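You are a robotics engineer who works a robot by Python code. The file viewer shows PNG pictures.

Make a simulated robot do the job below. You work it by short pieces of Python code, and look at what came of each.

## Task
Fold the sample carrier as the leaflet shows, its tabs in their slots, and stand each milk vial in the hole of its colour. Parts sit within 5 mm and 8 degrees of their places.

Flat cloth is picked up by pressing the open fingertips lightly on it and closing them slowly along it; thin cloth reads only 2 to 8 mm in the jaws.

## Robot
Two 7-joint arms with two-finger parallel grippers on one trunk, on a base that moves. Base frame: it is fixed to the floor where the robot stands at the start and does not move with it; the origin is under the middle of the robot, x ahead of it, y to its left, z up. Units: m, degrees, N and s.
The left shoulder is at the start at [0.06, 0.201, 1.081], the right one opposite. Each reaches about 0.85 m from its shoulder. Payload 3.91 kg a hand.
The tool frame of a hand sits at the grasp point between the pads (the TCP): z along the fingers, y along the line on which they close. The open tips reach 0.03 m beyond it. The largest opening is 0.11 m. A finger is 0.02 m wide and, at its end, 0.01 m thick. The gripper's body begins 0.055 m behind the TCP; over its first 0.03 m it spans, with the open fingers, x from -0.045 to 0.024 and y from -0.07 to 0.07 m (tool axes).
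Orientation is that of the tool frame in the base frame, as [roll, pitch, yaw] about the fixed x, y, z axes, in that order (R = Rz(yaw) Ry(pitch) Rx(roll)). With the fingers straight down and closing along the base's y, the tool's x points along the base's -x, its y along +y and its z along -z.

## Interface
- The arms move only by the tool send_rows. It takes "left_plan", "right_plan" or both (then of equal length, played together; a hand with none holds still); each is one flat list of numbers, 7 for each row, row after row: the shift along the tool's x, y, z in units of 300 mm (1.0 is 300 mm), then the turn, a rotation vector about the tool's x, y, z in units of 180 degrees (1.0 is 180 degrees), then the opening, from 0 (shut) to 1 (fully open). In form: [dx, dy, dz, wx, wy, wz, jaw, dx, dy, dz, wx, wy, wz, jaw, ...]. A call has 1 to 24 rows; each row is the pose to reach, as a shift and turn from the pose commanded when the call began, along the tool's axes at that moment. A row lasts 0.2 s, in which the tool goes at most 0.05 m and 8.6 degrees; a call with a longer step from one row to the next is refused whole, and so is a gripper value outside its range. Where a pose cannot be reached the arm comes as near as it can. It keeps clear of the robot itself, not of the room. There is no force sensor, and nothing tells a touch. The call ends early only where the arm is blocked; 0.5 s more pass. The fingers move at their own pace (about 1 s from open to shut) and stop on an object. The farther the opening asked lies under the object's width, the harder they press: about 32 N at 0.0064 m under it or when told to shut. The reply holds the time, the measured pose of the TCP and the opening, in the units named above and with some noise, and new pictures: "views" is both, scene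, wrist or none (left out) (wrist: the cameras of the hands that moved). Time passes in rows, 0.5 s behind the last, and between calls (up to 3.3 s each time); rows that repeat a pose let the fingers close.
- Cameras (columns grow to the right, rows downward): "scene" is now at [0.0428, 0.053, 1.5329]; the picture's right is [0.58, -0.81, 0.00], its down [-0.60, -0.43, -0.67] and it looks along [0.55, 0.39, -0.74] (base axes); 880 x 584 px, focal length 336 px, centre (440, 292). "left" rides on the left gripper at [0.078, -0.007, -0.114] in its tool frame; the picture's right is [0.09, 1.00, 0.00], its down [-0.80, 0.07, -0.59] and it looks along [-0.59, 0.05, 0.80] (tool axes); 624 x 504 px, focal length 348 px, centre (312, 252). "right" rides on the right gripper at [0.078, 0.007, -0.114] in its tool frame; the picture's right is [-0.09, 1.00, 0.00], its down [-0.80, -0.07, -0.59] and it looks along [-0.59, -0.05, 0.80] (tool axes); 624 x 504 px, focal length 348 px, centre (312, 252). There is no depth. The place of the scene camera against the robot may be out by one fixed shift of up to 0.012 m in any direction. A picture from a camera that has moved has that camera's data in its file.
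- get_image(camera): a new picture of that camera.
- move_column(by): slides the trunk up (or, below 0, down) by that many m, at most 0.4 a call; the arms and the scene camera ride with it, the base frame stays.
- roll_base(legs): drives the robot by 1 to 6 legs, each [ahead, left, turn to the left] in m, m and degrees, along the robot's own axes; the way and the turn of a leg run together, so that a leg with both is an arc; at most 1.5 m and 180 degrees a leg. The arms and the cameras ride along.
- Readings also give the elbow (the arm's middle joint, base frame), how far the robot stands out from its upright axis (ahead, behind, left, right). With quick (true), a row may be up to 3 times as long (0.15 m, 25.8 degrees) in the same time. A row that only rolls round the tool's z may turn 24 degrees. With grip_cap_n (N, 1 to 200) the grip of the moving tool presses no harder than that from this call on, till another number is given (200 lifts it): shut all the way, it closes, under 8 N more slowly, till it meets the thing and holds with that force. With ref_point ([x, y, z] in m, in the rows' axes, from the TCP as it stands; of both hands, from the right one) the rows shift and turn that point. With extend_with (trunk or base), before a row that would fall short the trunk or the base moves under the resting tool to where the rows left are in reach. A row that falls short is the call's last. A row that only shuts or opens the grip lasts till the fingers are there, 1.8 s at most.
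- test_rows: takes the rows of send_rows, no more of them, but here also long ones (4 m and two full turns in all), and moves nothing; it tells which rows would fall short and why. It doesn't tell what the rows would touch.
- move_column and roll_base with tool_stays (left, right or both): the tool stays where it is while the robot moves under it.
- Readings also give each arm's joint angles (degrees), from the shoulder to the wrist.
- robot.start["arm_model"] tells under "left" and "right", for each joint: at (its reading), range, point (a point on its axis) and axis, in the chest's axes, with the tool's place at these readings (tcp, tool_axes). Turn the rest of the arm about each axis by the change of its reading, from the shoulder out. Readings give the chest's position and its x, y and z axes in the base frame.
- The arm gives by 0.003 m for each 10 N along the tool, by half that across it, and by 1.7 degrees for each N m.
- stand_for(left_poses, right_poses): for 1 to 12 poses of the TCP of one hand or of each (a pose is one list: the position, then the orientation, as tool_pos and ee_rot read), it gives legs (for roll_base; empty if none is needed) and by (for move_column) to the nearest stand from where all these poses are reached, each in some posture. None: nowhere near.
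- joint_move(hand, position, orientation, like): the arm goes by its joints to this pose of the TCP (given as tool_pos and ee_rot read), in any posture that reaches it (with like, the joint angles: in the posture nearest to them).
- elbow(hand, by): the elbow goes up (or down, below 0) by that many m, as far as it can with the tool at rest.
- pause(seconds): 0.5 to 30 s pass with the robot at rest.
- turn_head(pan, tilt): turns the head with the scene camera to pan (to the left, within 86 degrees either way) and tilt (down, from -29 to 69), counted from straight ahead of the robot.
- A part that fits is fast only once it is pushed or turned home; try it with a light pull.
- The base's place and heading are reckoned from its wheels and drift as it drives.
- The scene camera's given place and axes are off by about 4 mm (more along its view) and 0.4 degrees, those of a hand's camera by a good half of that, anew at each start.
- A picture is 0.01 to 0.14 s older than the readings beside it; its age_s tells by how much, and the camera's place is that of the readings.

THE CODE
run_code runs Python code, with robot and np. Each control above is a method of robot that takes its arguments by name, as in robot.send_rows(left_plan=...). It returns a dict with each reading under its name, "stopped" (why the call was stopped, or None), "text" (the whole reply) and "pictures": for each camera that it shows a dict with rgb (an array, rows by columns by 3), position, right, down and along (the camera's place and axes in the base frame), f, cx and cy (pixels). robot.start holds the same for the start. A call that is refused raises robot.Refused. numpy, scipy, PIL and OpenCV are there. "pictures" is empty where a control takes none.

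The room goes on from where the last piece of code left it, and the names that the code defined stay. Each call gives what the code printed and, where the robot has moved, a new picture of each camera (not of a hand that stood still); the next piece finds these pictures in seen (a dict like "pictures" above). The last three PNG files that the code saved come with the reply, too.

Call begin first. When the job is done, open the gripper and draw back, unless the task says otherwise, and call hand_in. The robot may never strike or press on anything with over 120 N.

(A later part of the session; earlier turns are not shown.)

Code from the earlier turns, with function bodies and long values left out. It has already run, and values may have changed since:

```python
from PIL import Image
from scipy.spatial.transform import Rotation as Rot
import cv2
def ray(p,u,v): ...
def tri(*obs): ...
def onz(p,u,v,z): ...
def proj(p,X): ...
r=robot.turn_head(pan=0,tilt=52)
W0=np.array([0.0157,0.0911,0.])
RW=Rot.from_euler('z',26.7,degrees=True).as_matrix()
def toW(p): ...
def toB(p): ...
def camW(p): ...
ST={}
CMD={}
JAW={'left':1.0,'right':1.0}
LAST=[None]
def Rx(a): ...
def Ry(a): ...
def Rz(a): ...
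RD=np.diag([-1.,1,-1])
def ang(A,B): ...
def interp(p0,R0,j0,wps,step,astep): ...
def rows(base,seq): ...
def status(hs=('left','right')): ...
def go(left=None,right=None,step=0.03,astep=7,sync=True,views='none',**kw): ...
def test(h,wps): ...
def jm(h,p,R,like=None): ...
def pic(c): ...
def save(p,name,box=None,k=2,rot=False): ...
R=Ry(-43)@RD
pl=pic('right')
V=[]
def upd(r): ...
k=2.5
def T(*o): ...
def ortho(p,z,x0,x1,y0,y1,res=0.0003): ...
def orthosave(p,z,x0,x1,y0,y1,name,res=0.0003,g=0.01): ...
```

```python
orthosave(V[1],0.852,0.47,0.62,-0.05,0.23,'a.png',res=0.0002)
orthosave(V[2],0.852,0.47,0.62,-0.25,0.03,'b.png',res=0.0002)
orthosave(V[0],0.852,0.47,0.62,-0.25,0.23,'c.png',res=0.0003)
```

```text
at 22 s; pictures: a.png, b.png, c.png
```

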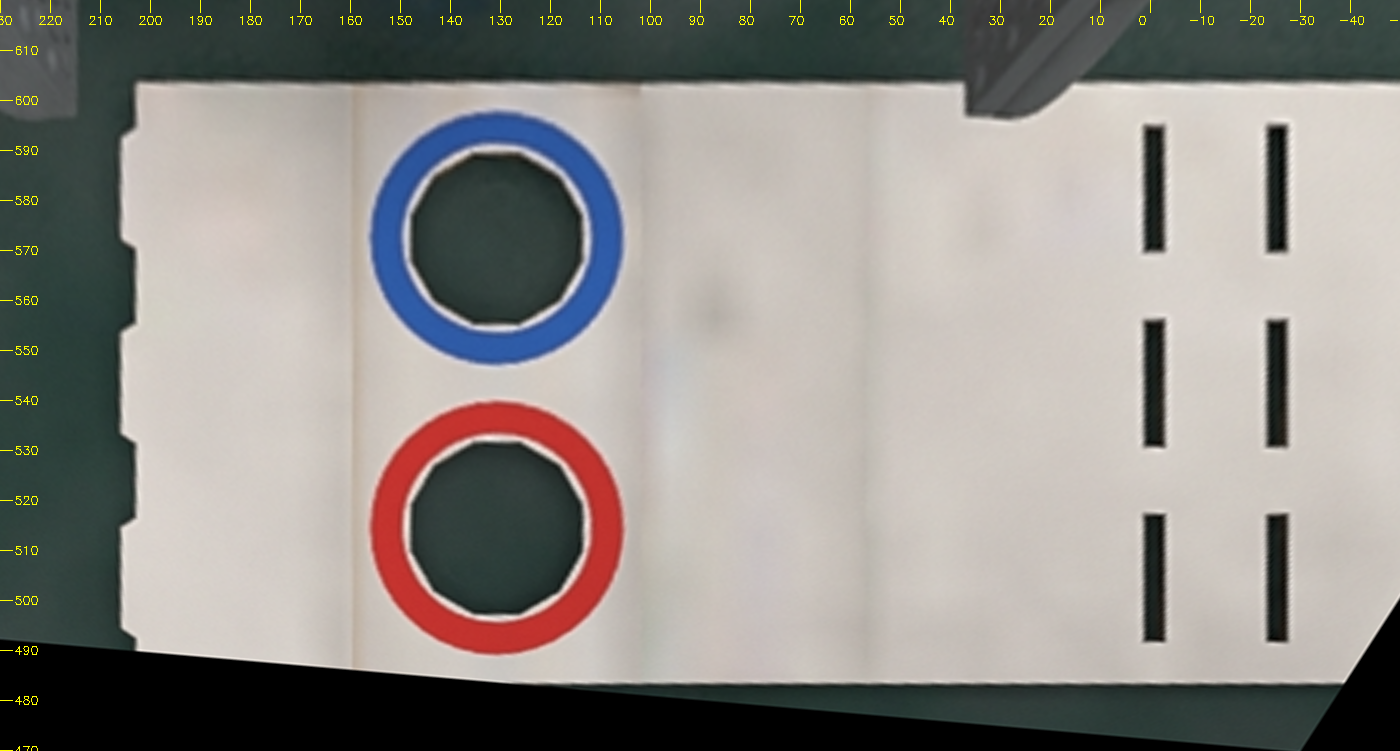

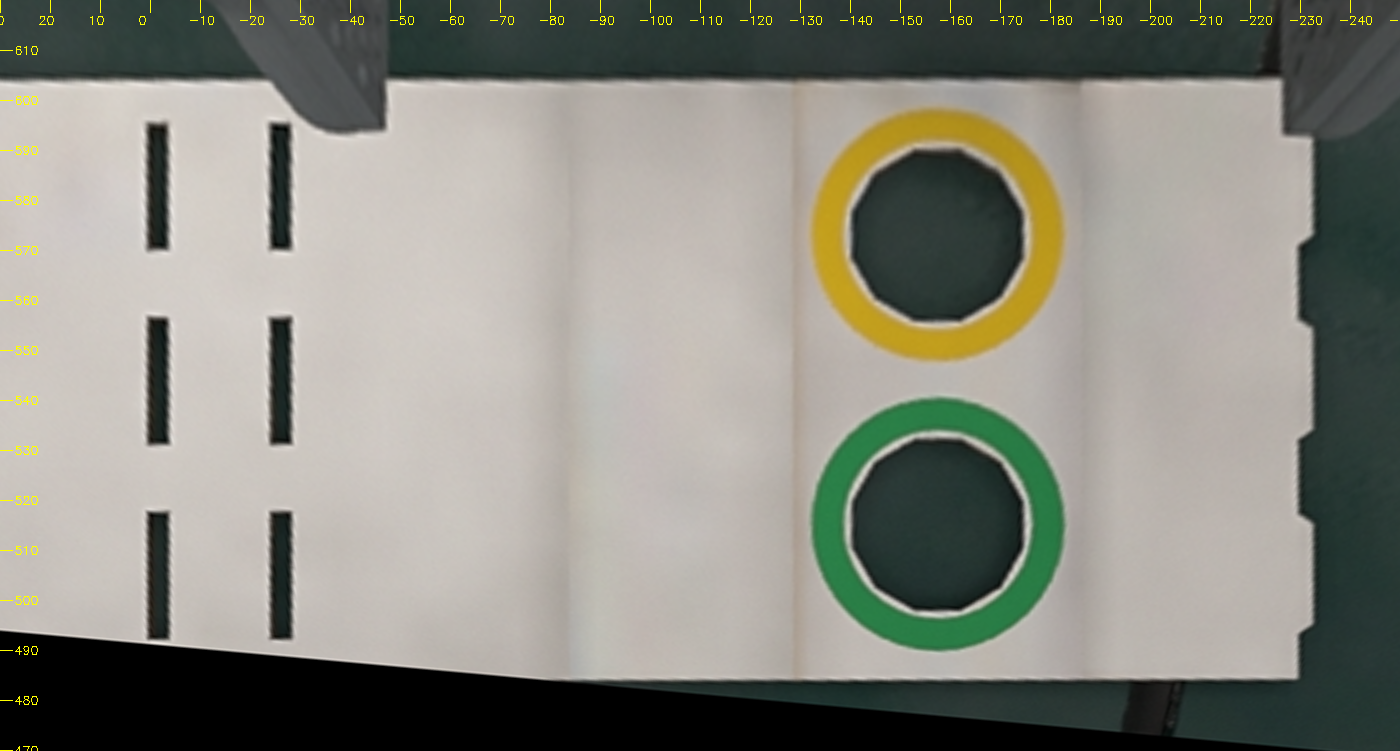

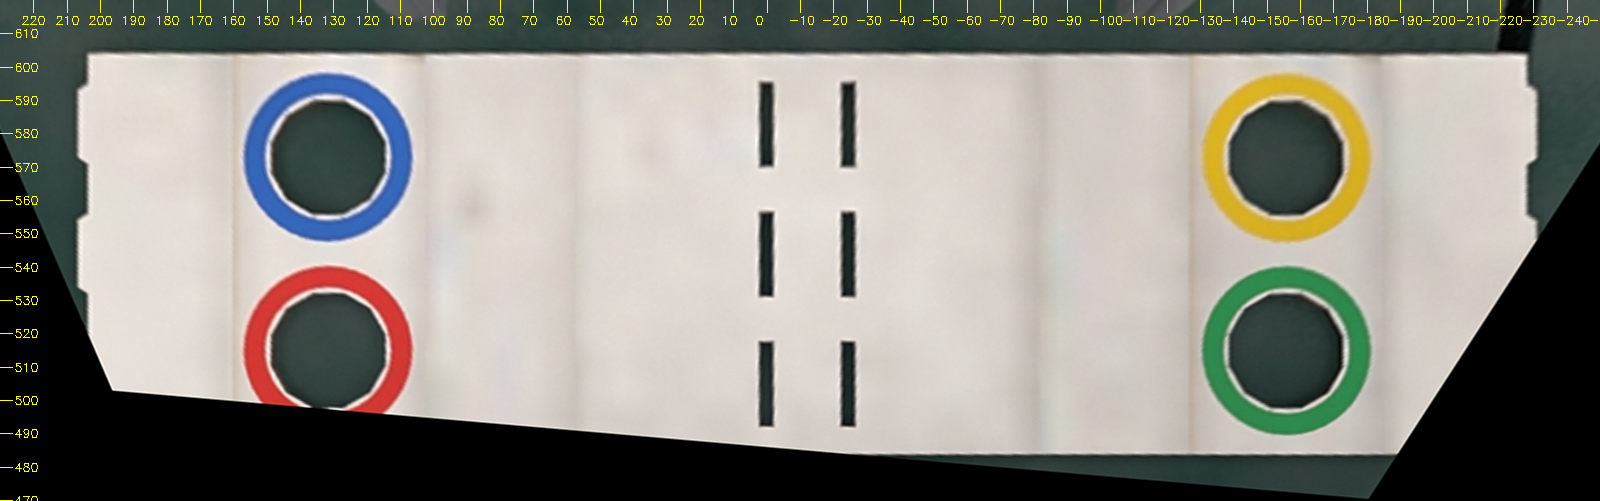

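```python
E=[]
for p in ([0.42,-0.10,1.02],[0.45,0.15,1.02]):
    go(right=(p,RD));robot.pause(seconds=0.5)
    E.append(pic('right'))
orthosave(E[0],0.850,0.30,0.52,-0.30,0.10,'a.png',res=0.0003)
orthosave(E[1],0.850,0.33,0.55,-0.05,0.35,'b.png',res=0.0003)
print(seen['scene'].keys())
status()
```

```text
lag right [ 0.0018 -0.0022 -0.0011] 0.22
lag right [-0.0025  0.0029  0.0017] 0.25
dict_keys(['position', 'right', 'down', 'along', 'f', 'cx', 'cy', 'age_s', 'rgb'])
left p [0.1816 0.5678 1.1273] z [-0.002 -0.    -1.   ] y [-0.  1. -0.] open 0.1098 q [59.3, -4.8, -4.9, 90.1, -9.3, 76.6, -63.5] elb [0.042 0.292 1.409]
right p [0.4475 0.1529 1.0217] z [ 0.002  0.002 -1.   ] y [-0.003  1.     0.002] open 0.1098 q [-47.4, 56.5, -5.2, 66.6, -10.4, 71.1, 48.3] elb [ 0.248 -0.072  1.326]
at 26 s; pictures: scene, right, a.png, b.png
```

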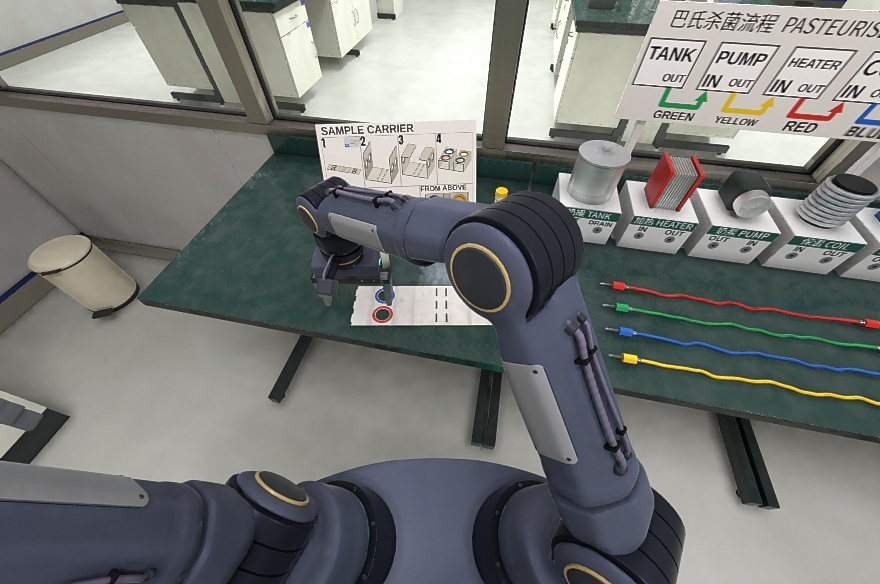

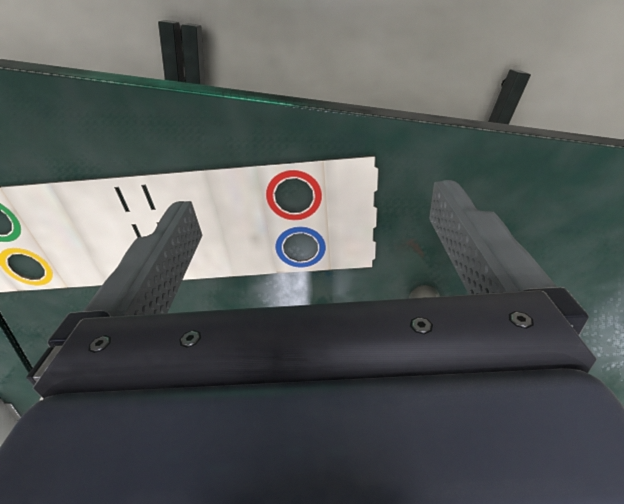

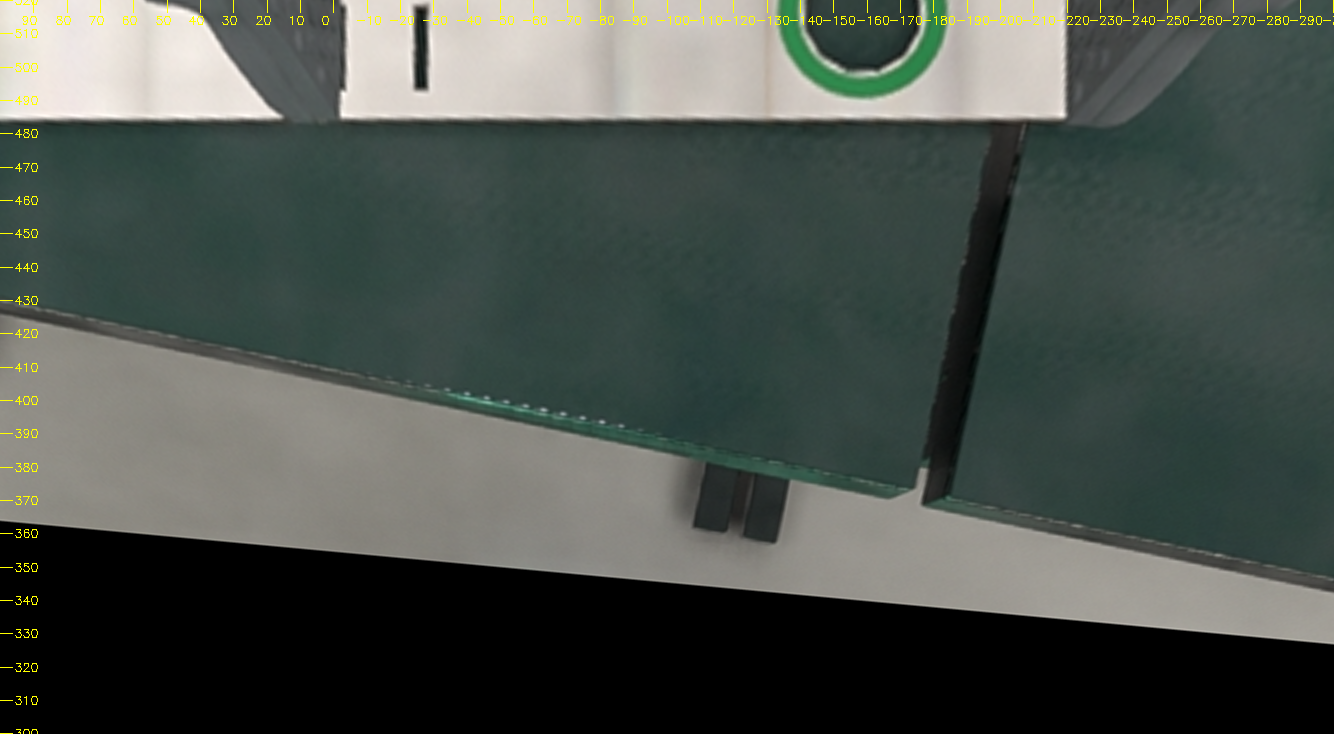

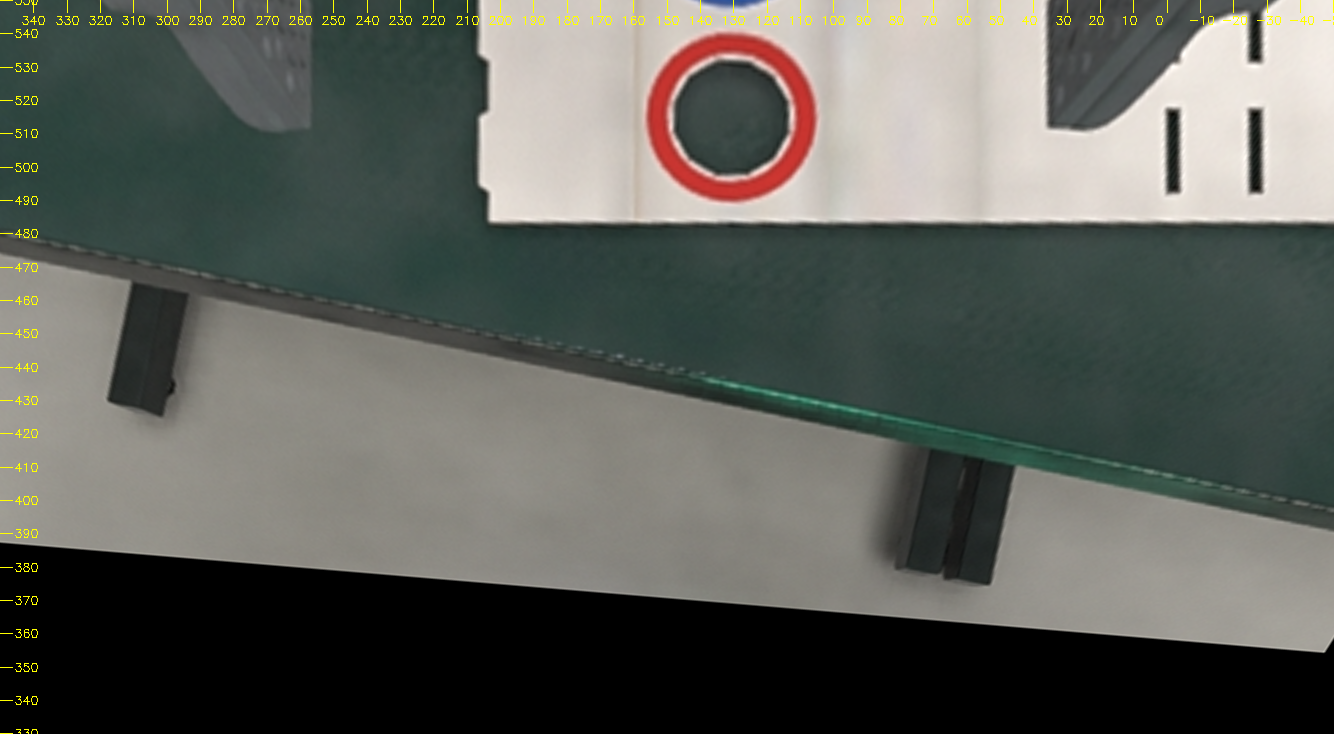

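```python
def settle(t=0.6): return upd(robot.pause(seconds=t))
settle(1.0);CMD['right']=ST['right'];CMD['left']=ST['left']
_go=go
def go(left=None,right=None,sync=False,**kw): return _go(left=left,right=right,sync=sync,**kw)
go(right=[([0.544,-0.013,0.95],RD,0.85),([0.544,-0.013,0.895],RD,0.85)])
for i in range(3):
    settle(0.5);print(ST['right'][0]-CMD['right'][0],ang(ST['right'][1],RD))
for z in np.arange(0.890,0.877,-0.001):
    go(right=([0.544,-0.013,z],RD));settle(0.5)
    d=ST['right'][0]-CMD['right'][0];print(round(z,4),ST['right'][0],d)
    if z>0.889: d0=d[2]
    if d[2]-d0>0.0012: break
```

```text
lag right [ 0.0021  0.0013 -0.0018] 0.3
[ 0.002   0.0012 -0.0018] 0.3001162312281736
[ 0.0021  0.0013 -0.0017] 0.3001162312281736
[ 0.0021  0.0013 -0.0017] 0.3001162312281736
0.89 [ 0.5444 -0.0124  0.8894] [ 0.0004  0.0006 -0.0006]
0.889 [ 0.5455 -0.0132  0.8877] [ 0.0015 -0.0002 -0.0013]
0.888 [ 0.5457 -0.0126  0.8858] [ 0.0017  0.0004 -0.0022]
0.887 [ 0.5453 -0.0137  0.8853] [ 0.0013 -0.0007 -0.0017]
0.886 [ 0.5448 -0.0138  0.884 ] [ 0.0008 -0.0008 -0.002 ]
0.885 [ 0.5453 -0.0136  0.8828] [ 0.0013 -0.0006 -0.0022]
0.884 [ 0.5453 -0.0135  0.8826] [ 0.0013 -0.0005 -0.0014]
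0.883 [ 0.5456 -0.0135  0.8825] [ 0.0016 -0.0005 -0.0005]
0.882 [ 0.5458 -0.0135  0.8825] [ 0.0018 -0.0005  0.0005]
0.881 [ 0.5457 -0.0134  0.8825] [ 0.0017 -0.0004  0.0015]
at 41 s; pictures: scene, right
```

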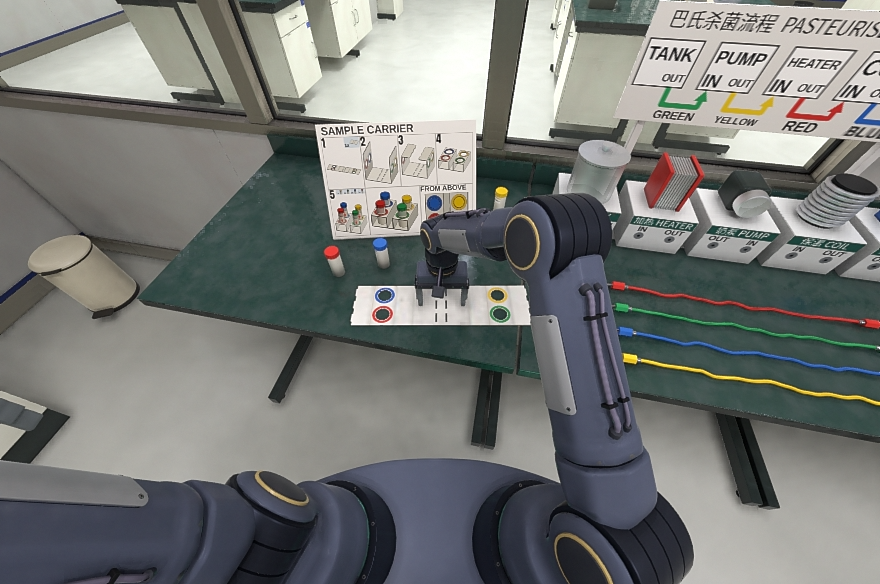

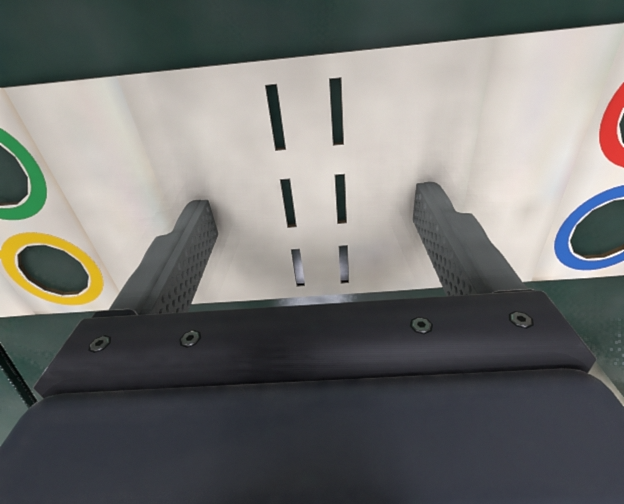

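```python
go(right=([0.544,-0.013,0.883],RD))
a=np.array([0.544,-0.013,0.883]);b=np.array([0.4522,0.0536,0.883])
go(right=((a+b)/2,Rz(-5.8)@RD),step=0.006,astep=1)
print(ST['right'][0]-CMD['right'][0])
```

```text
[ 0.0026 -0.0001 -0.0001]
at 44 s; pictures: scene, right
```

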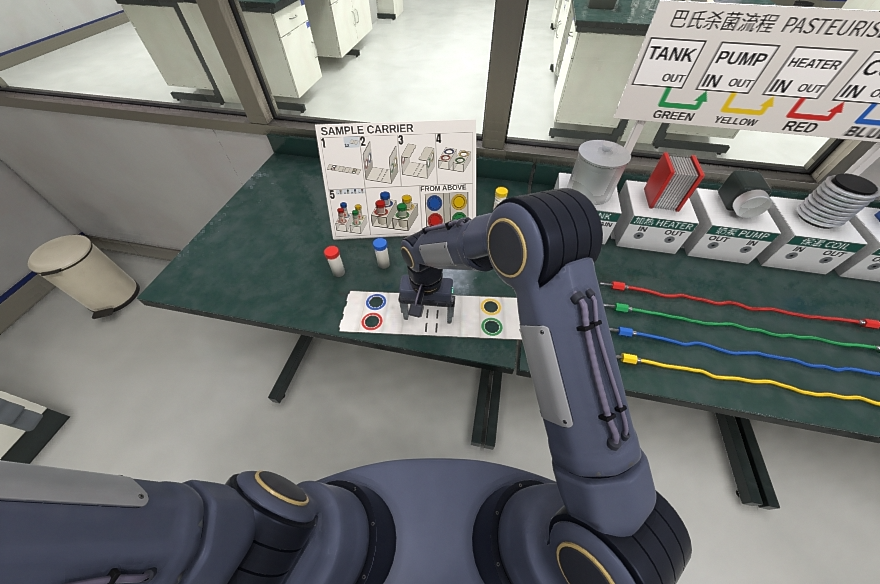

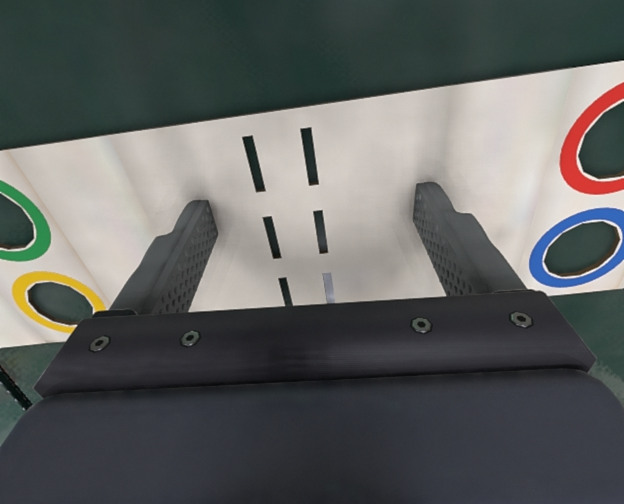

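```python
from scipy.optimize import least_squares,minimize
ZC=0.8525
def slots(p,cx,cy,rad=0.10,z=ZC,res=0.0002,show=None):
    im=ortho(p,z,cx-rad,cx+rad,cy-rad,cy+rad,res);g=cv2.cvtColor(im,cv2.COLOR_RGB2GRAY)
    hi=np.percentile(g,85);m=(g<0.62*hi).astype(np.uint8)
    n,lab,st,ce=cv2.connectedComponentsWithStats(m);out=[]
    for i in range(1,n):
        A=st[i,4]*res*res*1e6
        if 55<A<170:
            yy,xx=np.nonzero(lab==i);(c0,c1),(w,h),a=cv2.minAreaRect(np.stack([xx,yy],1).astype(np.float32))
            L=max(w,h)*res*1000
            if 22<L<29: out.append([cx+rad-yy.mean()*res,cy+rad-xx.mean()*res])
    return np.array(out)
SL=np.array([[x,y] for x in(-0.0388,0,0.0388) for y in(-0.0123,0.0123)])
def fitcard(pts,c0,th0):
    best=None
    for dx in(-0.02,0,0.02):
      for dy in(-0.012,0,0.012):
        def f(q):
            M=SL@Rz(q[2])[:2,:2].T+q[:2]
            D=pts[:,None]-M[None];j=np.argmin(np.linalg.norm(D,axis=2),1)
            return (D[np.arange(len(pts)),j]*1000).ravel()
        s_=least_squares(f,[c0[0]+dx,c0[1]+dy,th0],x_scale=[.001,.001,1])
        if best is None or s_.cost<best.cost-1e-6: best=s_
    return best.x,len(pts),round(float(np.sqrt(2*best.cost/len(pts))),2)
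p=CMD['right'][0]
go(right=([p[0]+0.02,p[1],0.93],RD));settle()
v=pic('right');pts=slots(v,0.51,0.01);print(pts);print(fitcard(pts,[0.52,0.01],-3))
```

```text
[[ 0.5552  0.0195]
 [ 0.5536 -0.0049]
 [ 0.5161  0.0215]
 [ 0.5149 -0.0029]
 [ 0.4774  0.0235]
 [ 0.4761 -0.0009]]
(array([ 0.5156,  0.0093, -2.9947]), 6, 0.14)
at 45 s; pictures: scene, right
```

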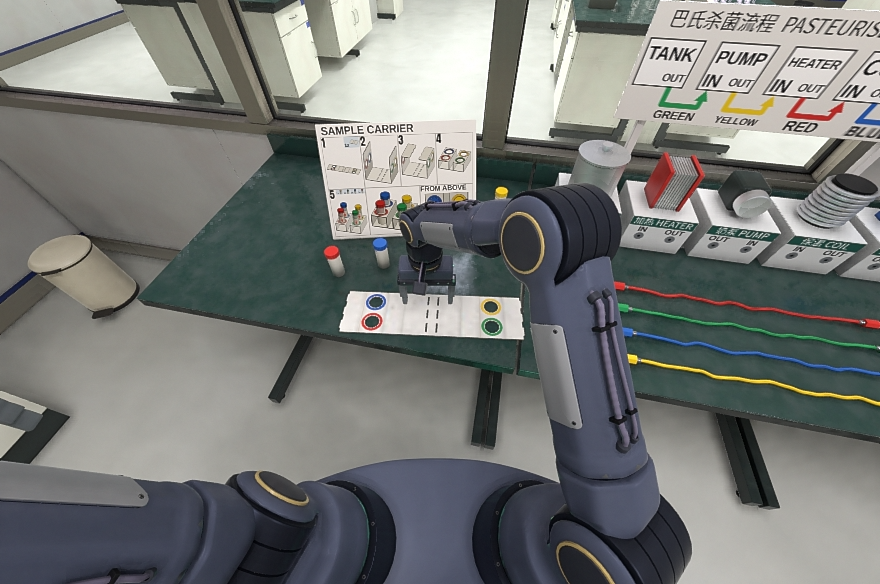

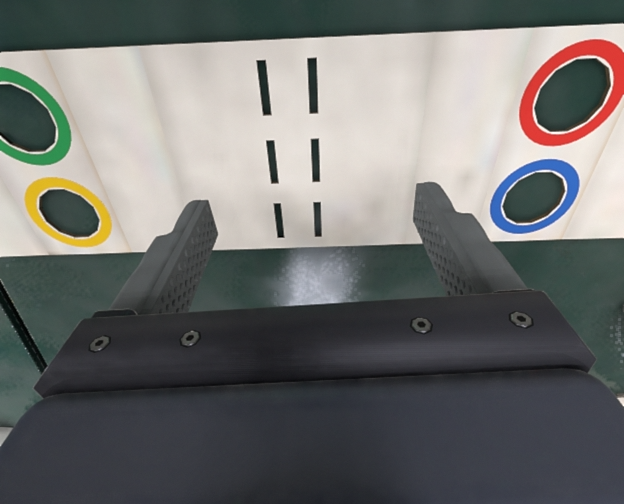

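```python
c=np.array([0.5156,0.0093,-3.0]);tgt=np.array([0.4522,0.0536,-11.6])
go(right=[([c[0],c[1],0.90],Rz(c[2])@RD)]);go(right=([c[0],c[1],0.8815],None),step=0.005)
print(ST['right'][0]-CMD['right'][0])
yaw=c[2]
for fr in (1/3,1/2,1):
    d=(tgt-c)*fr;yaw+=d[2];p=CMD['right'][0]+[d[0],d[1],0]
    go(right=(p,Rz(yaw)@RD),step=0.004,astep=0.7)
    v=pic('right');pts=slots(v,c[0]+d[0],c[1]+d[1],rad=0.08);f=fitcard(pts,c[:2]+d[:2],c[2]+d[2]);print(c+d,f,ST['right'][0]-CMD['right'][0]);c=f[0]
```

```text
[0.0004 0.     0.0022]
[ 0.4945  0.0241 -5.8667] (array([ 0.5005,  0.02  , -4.9631]), 6, 0.17) [0.0008 0.0008 0.001 ]
[ 0.4764  0.0368 -8.2815] (array([ 0.4808,  0.0343, -6.4523]), 5, 0.27) [0.0017 0.0012 0.0013]
[  0.4522   0.0536 -11.6   ] (array([  0.4543,   0.0484, -10.3087]), 5, 0.26) [ 0.0008 -0.0011  0.0017]
at 53 s; pictures: scene, right
```

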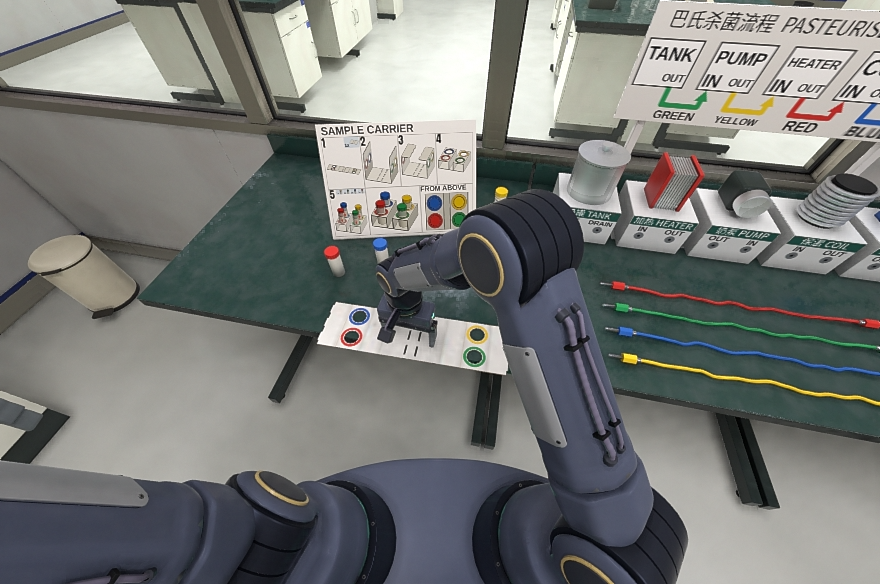

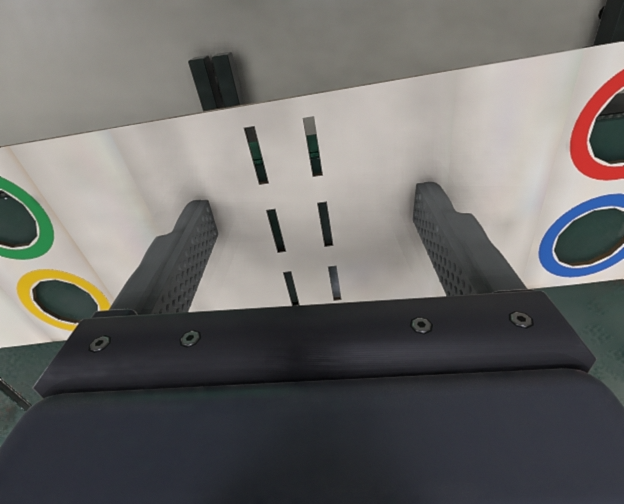

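```python
d=np.array([-0.0045,0.002,-1.9]);yaw+=d[2];p=CMD['right'][0]+[d[0],d[1],0]
go(right=(p,Rz(yaw)@RD),step=0.0015,astep=0.5)
go(right=(p+[0,0,0.02],None),step=0.005)
go(right=([0.43,0.058,1.03],Rz(-11.6)@RD,1.0));settle()
v=pic('right');pts=slots(v,0.45,0.05,rad=0.08);f=fitcard(pts,[0.45,0.05],-11);print(f)
orthosave(v,0.851,0.33,0.58,-0.22,0.32,'a.png',res=0.0004)
```

```text
(array([  0.4494,   0.0519, -11.942 ]), 6, 0.14)
at 57 s; pictures: scene, right, a.png
```

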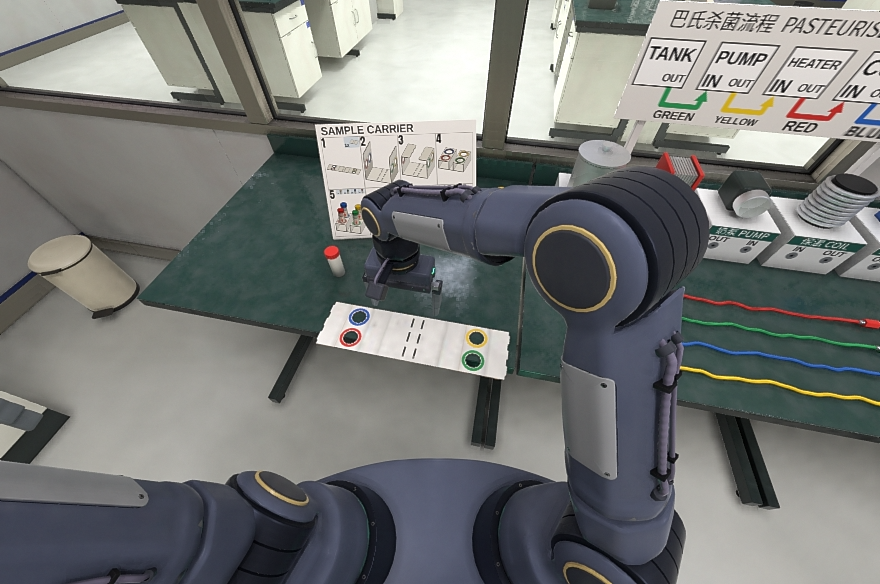

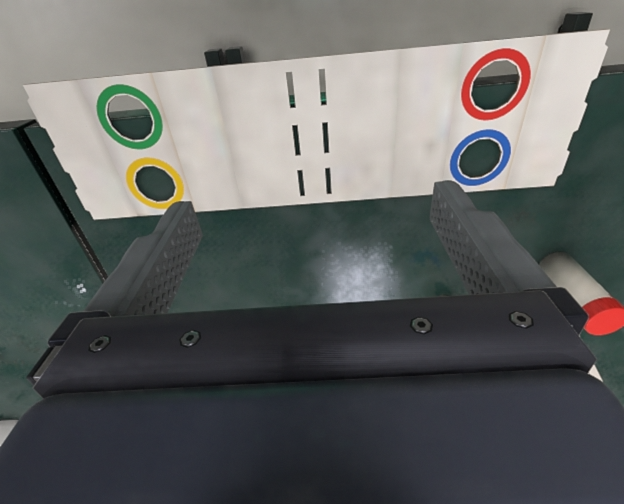

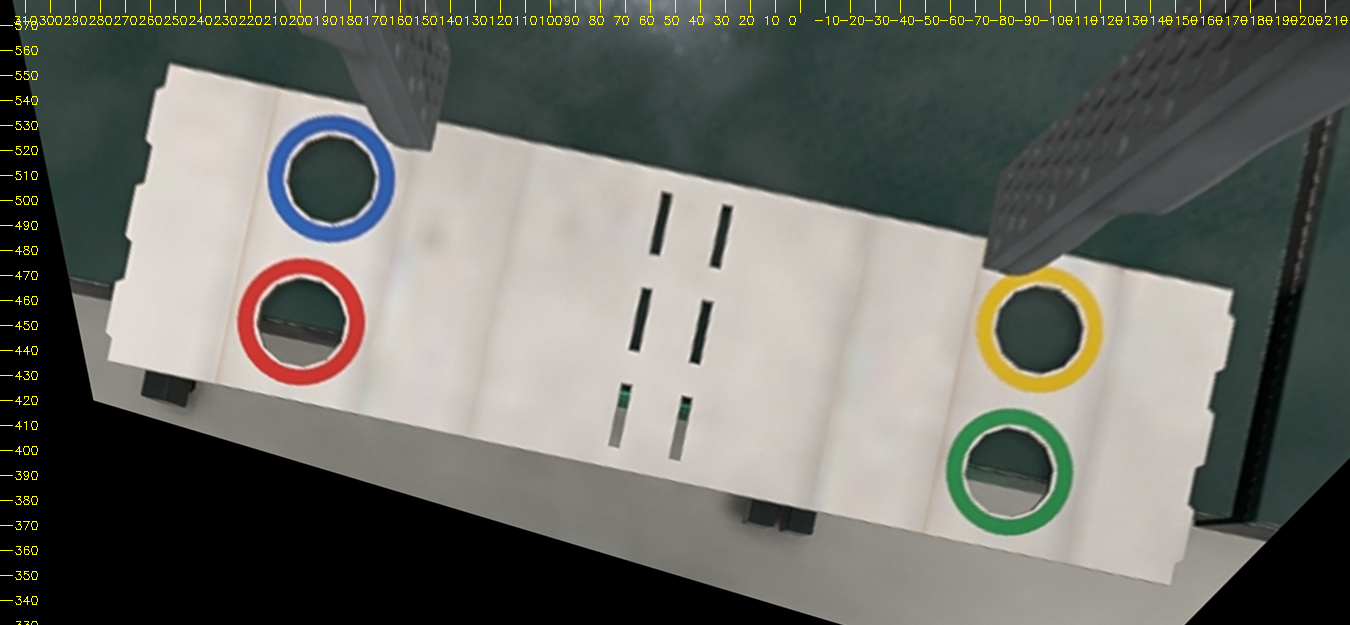

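```python
W1=(W0.copy(),RW.copy())
ORIG_CARD=toB([0.544,-0.013,0]);VIALS_B=dict(red=[0.464,0.6218],blue=[0.5421,0.5303],green=[0.7538,0.2636],yellow=[0.8886,0.3313])
def setframe(o,head):
    global W0,RW,HEAD
    cb={h:(toB(CMD[h][0]),RW@CMD[h][1]) for h in CMD}
    W0=np.array([o[0],o[1],0.]);HEAD=head;RW=Rz(head)
    for h in cb: CMD[h]=(toW(cb[h][0]),RW.T@cb[h][1])
    upd(LAST[0])
setframe(toB([0.4494,0.0519,0]),26.7-11.94)
print(W0,HEAD,'robot',toW([0.0157,0.0911,0]),'orig',toW(ORIG_CARD),{k:toW(v+[0]) for k,v in VIALS_B.items()})
AM=robot.start['arm_model']
def fk(h,q,full=False):
    m=AM[h];Rt=np.eye(3);t=np.zeros(3);pts=[]
    for i in range(7):
        a=np.array(m['axis'][i]);p=np.array(m['point'][i]);pts.append(Rt@p+t)
        Ri=Rot.from_rotvec(a/np.linalg.norm(a)*np.radians(q[i]-m['at'][i])).as_matrix()
        t=Rt@(p-Ri@p)+t;Rt=Rt@Ri
    P=Rt@np.array(m['tcp'])+t;R=Rt@np.array(m['tool_axes']).T
    return (P,R,pts) if full else (P,R)
def ik(h,p,R,q0,chest,w=0.02):
    rg=np.array(AM[h]['range']);mid=rg.mean(1);half=(rg[:,1]-rg[:,0])/2
    def f(q):
        P,Rq=fk(h,q)
        return np.r_[(P+chest-p)*1000,Rot.from_matrix(R.T@Rq).as_rotvec()*200,w*(q-q0),0.8*((q-mid)/half)**5]
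    s_=least_squares(f,np.clip(q0,rg[:,0]+1,rg[:,1]-1),bounds=(rg[:,0],rg[:,1]))
    return s_.x,np.linalg.norm(s_.fun[:6])
ZM=0.8513
A1,A2,A3=0.045,0.0575,0.0465;HB=0.070
def flap(side,t1,t2,t3,s=0.023,x=-0.064,cam=1):
    # side +1 left, -1 right; s: distance of the grip from crease 3
    a=np.radians([t1,t1+t2,t1+t2+t3]);L=np.array([A1,A2,s])
    y=HB+L@np.cos(a);z=ZM+L@np.sin(a)
    xt=-cam*np.array([0,side*np.cos(a[2]),np.sin(a[2])]);zt=np.array([1.,0,0])
    return np.array([x,side*y,z]),np.stack([xt,np.cross(zt,xt),zt],1)
path=[(t,0,0) for t in range(0,91,30)]+[(90,0,t) for t in range(30,91,30)]+[(90,t,90) for t in range(30,91,30)]
for chest in ([-0.60,0,1.08],[-0.66,0,1.08],[-0.62,0,0.98]):
  for cam in(1,-1):
    print(chest,cam)
    q=np.array([20,40,0,100,0,0,0.]) if cam==1 else np.array([20,40,0,100,0,0,0.])
    pp=path if cam==1 else path[::-1]
    for t in pp:
        p,R=flap(1,*t,cam=cam);q,e=ik('left',p,R,q,np.array(chest))
        print(t,q.round(0),round(e,1),(fk('left',q,True)[2][3]+chest).round(2))
```

```text
[0.3939 0.3394 0.    ] 14.76 robot [-0.4289 -0.1438  0.    ] orig [ 0.106  -0.0439  0.    ] {'red': array([0.1398, 0.2552, 0.    ]), 'blue': array([0.192 , 0.1468, 0.    ]), 'green': array([ 0.3288, -0.165 ,  0.    ]), 'yellow': array([ 0.4764, -0.1339,  0.    ])}
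[-0.6, 0, 1.08] 1
(0, 0, 0) [ 46.  82.  30. 114. -35. -83.  38.] 0.0 [-0.31  0.44  1.04]
(30, 0, 0) [ 36.  71.  29. 121. -23. -88.  11.] 0.0 [-0.28  0.41  1.12]
(60, 0, 0) [ 21.  64.  27. 124.  -8. -92. -15.] 0.0 [-0.26  0.35  1.18]
(90, 0, 0) [  4.  64.  24. 121.   6. -96. -41.] 0.0 [-0.24  0.27  1.21]
(90, 0, 30) [ -6.  63.  15. 120.  12. -95. -62.] 0.0 [-0.24  0.22  1.24]
(90, 0, 60) [-16.  63.   5. 119.  18. -94. -84.] 0.0 [-0.25  0.18  1.25]
(90, 0, 90) [ -25.   66.   -5.  118.   23.  -91. -105.] 0.0 [-0.26  0.13  1.26]
(90, 30, 90) [ -36.   72.  -12.  114.   31.  -88. -127.] 0.0 [-0.28  0.06  1.24]
(90, 60, 90) [ -45.   80.  -22.  109.   39.  -83. -148.] 0.0 [-0.31 -0.    1.21]
(90, 90, 90) [ -56.   92.  -34.  106.   47.  -75. -165.] 0.0 [-0.35 -0.07  1.16]
[-0.6, 0, 1.08] -1
(90, 90, 90) [-22.  81.  -1. 106.  22. -97. -16.] 0.0 [-0.23  0.1   1.17]
(90, 60, 90) [-16.  77.   7. 109.  18. -98.   5.] 0.0 [-0.23  0.14  1.19]
(90, 30, 90) [ -9.  72.  15. 114.  13. -99.  27.] 0.0 [-0.22  0.19  1.19]
(90, 0, 90) [  2.  70.  23. 118.   6. -98.  49.] 0.0 [-0.22  0.25  1.19]
(90, 0, 60) [ 10.  72.  33. 119.   1. -98.  69.] 0.0 [-0.22  0.29  1.16]
(90, 0, 30) [ 19.  76.  42. 120.  -5. -97.  89.] 0.0 [-0.23  0.33  1.12]
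(90, 0, 0) [ 29.  82.  51. 121. -12. -94. 107.] 0.0 [-0.25  0.37  1.07]
(60, 0, 0) [ 47.  87.  56. 124. -23. -83. 130.] 0.0 [-0.31  0.44  1.01]
(30, 0, 0) [ 63.  98.  58. 121. -35. -67. 154.] 0.0 [-0.39  0.47  0.93]
(0, 0, 0) [ 79. 118.  63. 115. -45. -46. 172.] 4.5 [-0.48  0.42  0.83]
[-0.66, 0, 1.08] 1
(0, 0, 0) [ 39.  81.  30. 103. -30. -77.  43.] 0.0 [-0.34  0.42  1.06]
(30, 0, 0) [ 29.  69.  26. 110. -18. -80.  18.] 0.0 [-0.32  0.38  1.14]
(60, 0, 0) [ 15.  62.  22. 113.  -4. -82.  -9.] 0.0 [-0.31  0.33  1.2 ]
(90, 0, 0) [ -0.  62.  17. 110.   8. -84. -36.] 0.0 [-0.3   0.25  1.23]
(90, 0, 30) [-10.  62.   8. 109.  13. -83. -59.] 0.0 [-0.31  0.21  1.25]
(90, 0, 60) [-18.  64.  -2. 108.  18. -82. -81.] 0.0 [-0.31  0.16  1.25]
(90, 0, 90) [ -26.   67.  -11.  107.   22.  -80. -103.] 0.0 [-0.32  0.12  1.25]
(90, 30, 90) [ -36.   73.  -19.  103.   29.  -77. -126.] 0.0 [-0.34  0.06  1.24]
(90, 60, 90) [ -45.   82.  -29.   99.   37.  -73. -147.] 0.0 [-0.36 -0.01  1.2 ]
(90, 90, 90) [ -53.   95.  -41.   96.   45.  -65. -164.] 0.0 [-0.4  -0.06  1.15]
[-0.66, 0, 1.08] -1
(90, 90, 90) [-17.  81.   0.  96.  17. -88. -21.] 0.0 [-0.28  0.12  1.16]
(90, 60, 90) [-11.  77.  10.  99.  13. -88.  -0.] 0.0 [-0.28  0.17  1.17]
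(90, 30, 90) [ -3.  73.  19. 103.   8. -88.  21.] 0.0 [-0.28  0.22  1.18]
(90, 0, 90) [  7.  72.  29. 107.   2. -88.  43.] 0.0 [-0.28  0.28  1.17]
(90, 0, 60) [ 15.  75.  39. 108.  -3. -87.  63.] 0.0 [-0.29  0.31  1.13]
(90, 0, 30) [ 23.  79.  48. 109.  -8. -85.  83.] 0.0 [-0.3   0.35  1.09]
(90, 0, 0) [ 31.  86.  57. 110. -13. -82. 103.] 0.0 [-0.31  0.37  1.04]
(60, 0, 0) [ 46.  92.  63. 113. -21. -71. 125.] 0.0 [-0.37  0.43  0.99]
(30, 0, 0) [ 60. 102.  66. 110. -32. -58. 150.] 0.0 [-0.43  0.44  0.92]
(0, 0, 0) [ 70. 118.  71. 104. -41. -43. 172.] 5.5 [-0.5   0.41  0.84]
[-0.62, 0, 0.98] 1
(0, 0, 0) [ 38.  64.  34. 121. -19. -80.  41.] 0.0 [-0.32  0.43  1.05]
(30, 0, 0) [ 27.  51.  31. 125.  -6. -79.  18.] 0.0 [-0.33  0.39  1.14]
(60, 0, 0) [ 12.  44.  27. 125.   8. -78. -10.] 0.0 [-0.33  0.33  1.19]
(90, 0, 0) [ -4.  45.  22. 121.  20. -80. -40.] 0.0 [-0.32  0.27  1.21]
(90, 0, 30) [-12.  45.  14. 120.  22. -79. -65.] 0.0 [-0.33  0.24  1.22]
(90, 0, 60) [-20.  46.   6. 119.  25. -78. -90.] 0.0 [-0.33  0.2   1.23]
(90, 0, 90) [ -28.   48.   -3.  119.   26.  -77. -113.] 0.0 [-0.34  0.17  1.23]
(90, 30, 90) [ -38.   54.  -12.  116.   31.  -76. -137.] 0.0 [-0.34  0.11  1.22]
(90, 60, 90) [ -49.   63.  -25.  113.   36.  -72. -155.] 0.0 [-0.36  0.04  1.2 ]
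(90, 90, 90) [ -62.   78.  -42.  112.   41.  -64. -167.] 0.0 [-0.41 -0.05  1.15]
[-0.62, 0, 0.98] -1
(90, 90, 90) [-25.  64.   0. 112.  25. -87. -22.] 0.0 [-0.29  0.13  1.16]
(90, 60, 90) [-20.  60.  10. 113.  24. -87.  -0.] 0.0 [-0.29  0.17  1.17]
(90, 30, 90) [-12.  55.  19. 116.  22. -86.  22.] 0.0 [-0.29  0.21  1.18]
(90, 0, 90) [ -2.  52.  27. 119.  18. -85.  46.] 0.0 [-0.29  0.26  1.18]
(90, 0, 60) [  6.  54.  37. 119.  16. -86.  69.] 0.0 [-0.29  0.29  1.16]
(90, 0, 30) [ 14.  57.  47. 120.  13. -87.  90.] 0.0 [-0.29  0.33  1.13]
(90, 0, 0) [ 23.  63.  57. 121.   8. -87. 111.] 0.0 [-0.28  0.36  1.09]
(60, 0, 0) [ 41.  71.  67. 125.  -2. -80. 130.] 0.0 [-0.32  0.44  1.01]
(30, 0, 0) [ 57.  88.  72. 125. -14. -70. 147.] 0.0 [-0.38  0.47  0.9 ]
(0, 0, 0) [ 68. 108.  74. 121. -26. -56. 165.] 0.0 [-0.44  0.45  0.78]
at 57 s; pictures: none, as the robot has not moved
```

```python
def drive(legs):
    r=upd(robot.roll_base(legs=legs));print(r['stopped'],r['robot x, y, heading'])
    settle(1.0)
    for h in CMD: CMD[h]=ST[h]
    x=LAST[0]['robot x, y, heading'];print('robot in W',toW([x[0],x[1],0]),x[2]-HEAD)
go(right=(CMD['right'][0]+[0,0,0.04],None))
drive([[0,0,-11.94],[-0.211,0.144,0]])
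upd(robot.turn_head(pan=0,tilt=48))
status()
```

```text
None [-0.2326, 0.1817, 15.1]
robot in W [-0.6459  0.007   0.    ] 0.33999999999999986
left p [-0.4658  0.573   1.1271] z [-0.002 -0.002 -1.   ] y [-0.008  1.    -0.002] open 0.1098 q [59.3, -4.7, -4.9, 90.0, -9.2, 76.7, -63.5] elb [-0.601  0.298  1.406]
right p [-0.2121  0.0674  1.0679] z [ 0.  0. -1.] y [0.197 0.98  0.   ] open 0.11 q [-47.3, 40.7, -11.8, 81.7, -8.6, 70.6, 52.9] elb [-0.436 -0.128  1.376]
at 63 s; pictures: scene, right, left
```

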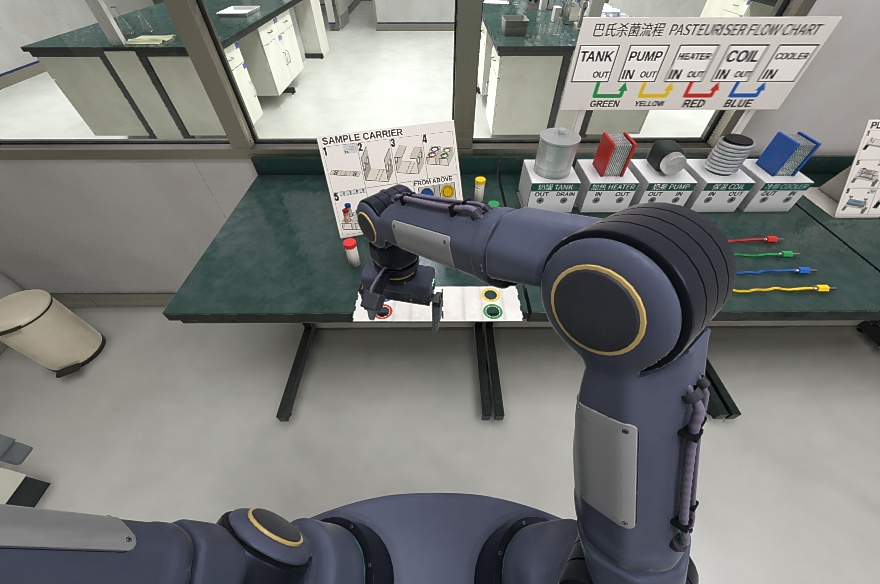

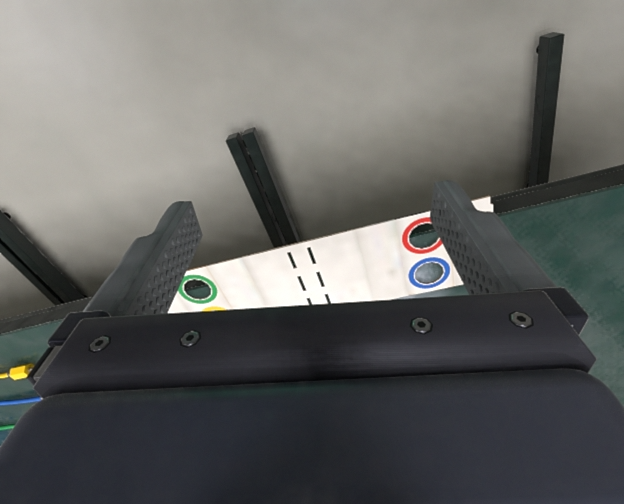

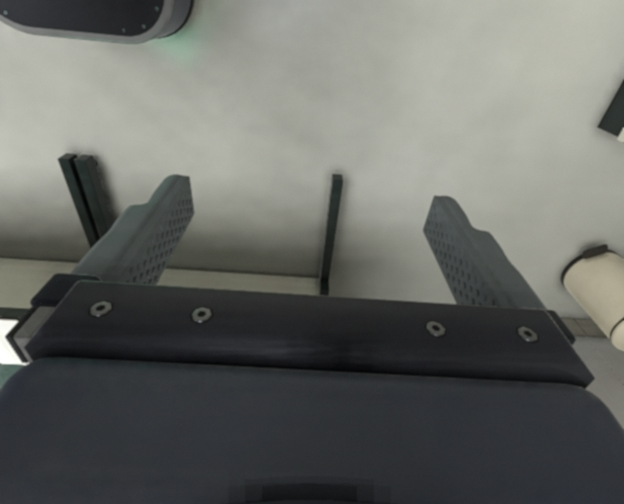

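```python
go(right=([-0.03,0.0,0.96],Ry(-10)@RD));settle()
vr=pic('right');pts=slots(vr,0,0,rad=0.08);fr_=fitcard(pts,[0,0],0);print(fr_,pts)
go(right=([-0.12,-0.25,1.02],Ry(-30)@RD),left=[([-0.15,0.3,1.08],Ry(-10)@RD)])
go(left=([-0.03,0.0,0.96],Ry(-10)@RD));settle()
vl=pic('left');pts=slots(vl,0,0,rad=0.08);fl_=fitcard(pts,[0,0],0);print(fl_,pts)
orthosave(vr,ZC,-0.08,0.08,-0.2,0.2,'a.png')
orthosave(vl,ZC,-0.08,0.08,-0.2,0.2,'b.png')
status()
```

```text
(array([-0.0085,  0.006 ,  0.331 ]), 6, 0.09) [[ 0.0301  0.0185]
 [ 0.0303 -0.0061]
 [-0.0085  0.0182]
 [-0.0085 -0.0063]
 [-0.0471 -0.0066]
 [-0.0473  0.018 ]]
(array([-0.0098,  0.007 ,  0.6836]), 6, 0.43) [[ 0.0285  0.0196]
 [ 0.0286 -0.0047]
 [-0.0096 -0.0051]
 [-0.01    0.0192]
 [-0.0478 -0.0056]
 [-0.0483  0.0187]]
left p [-0.0314 -0.001   0.9609] z [ 0.172  0.    -0.985] y [-0.001  1.     0.   ] open 0.1098 q [-13.1, 62.3, 22.6, 60.4, -46.9, 66.6, 44.1] elb [-0.295  0.201  1.251]
right p [-0.1191 -0.2526  1.0185] z [ 0.498  0.004 -0.867] y [-0.005  1.     0.002] open 0.11 q [-13.6, 19.9, -19.5, 108.3, -24.5, 22.6, 11.9] elb [-0.471 -0.279  1.389]
at 73 s; pictures: scene, right, left, a.png, b.png
```

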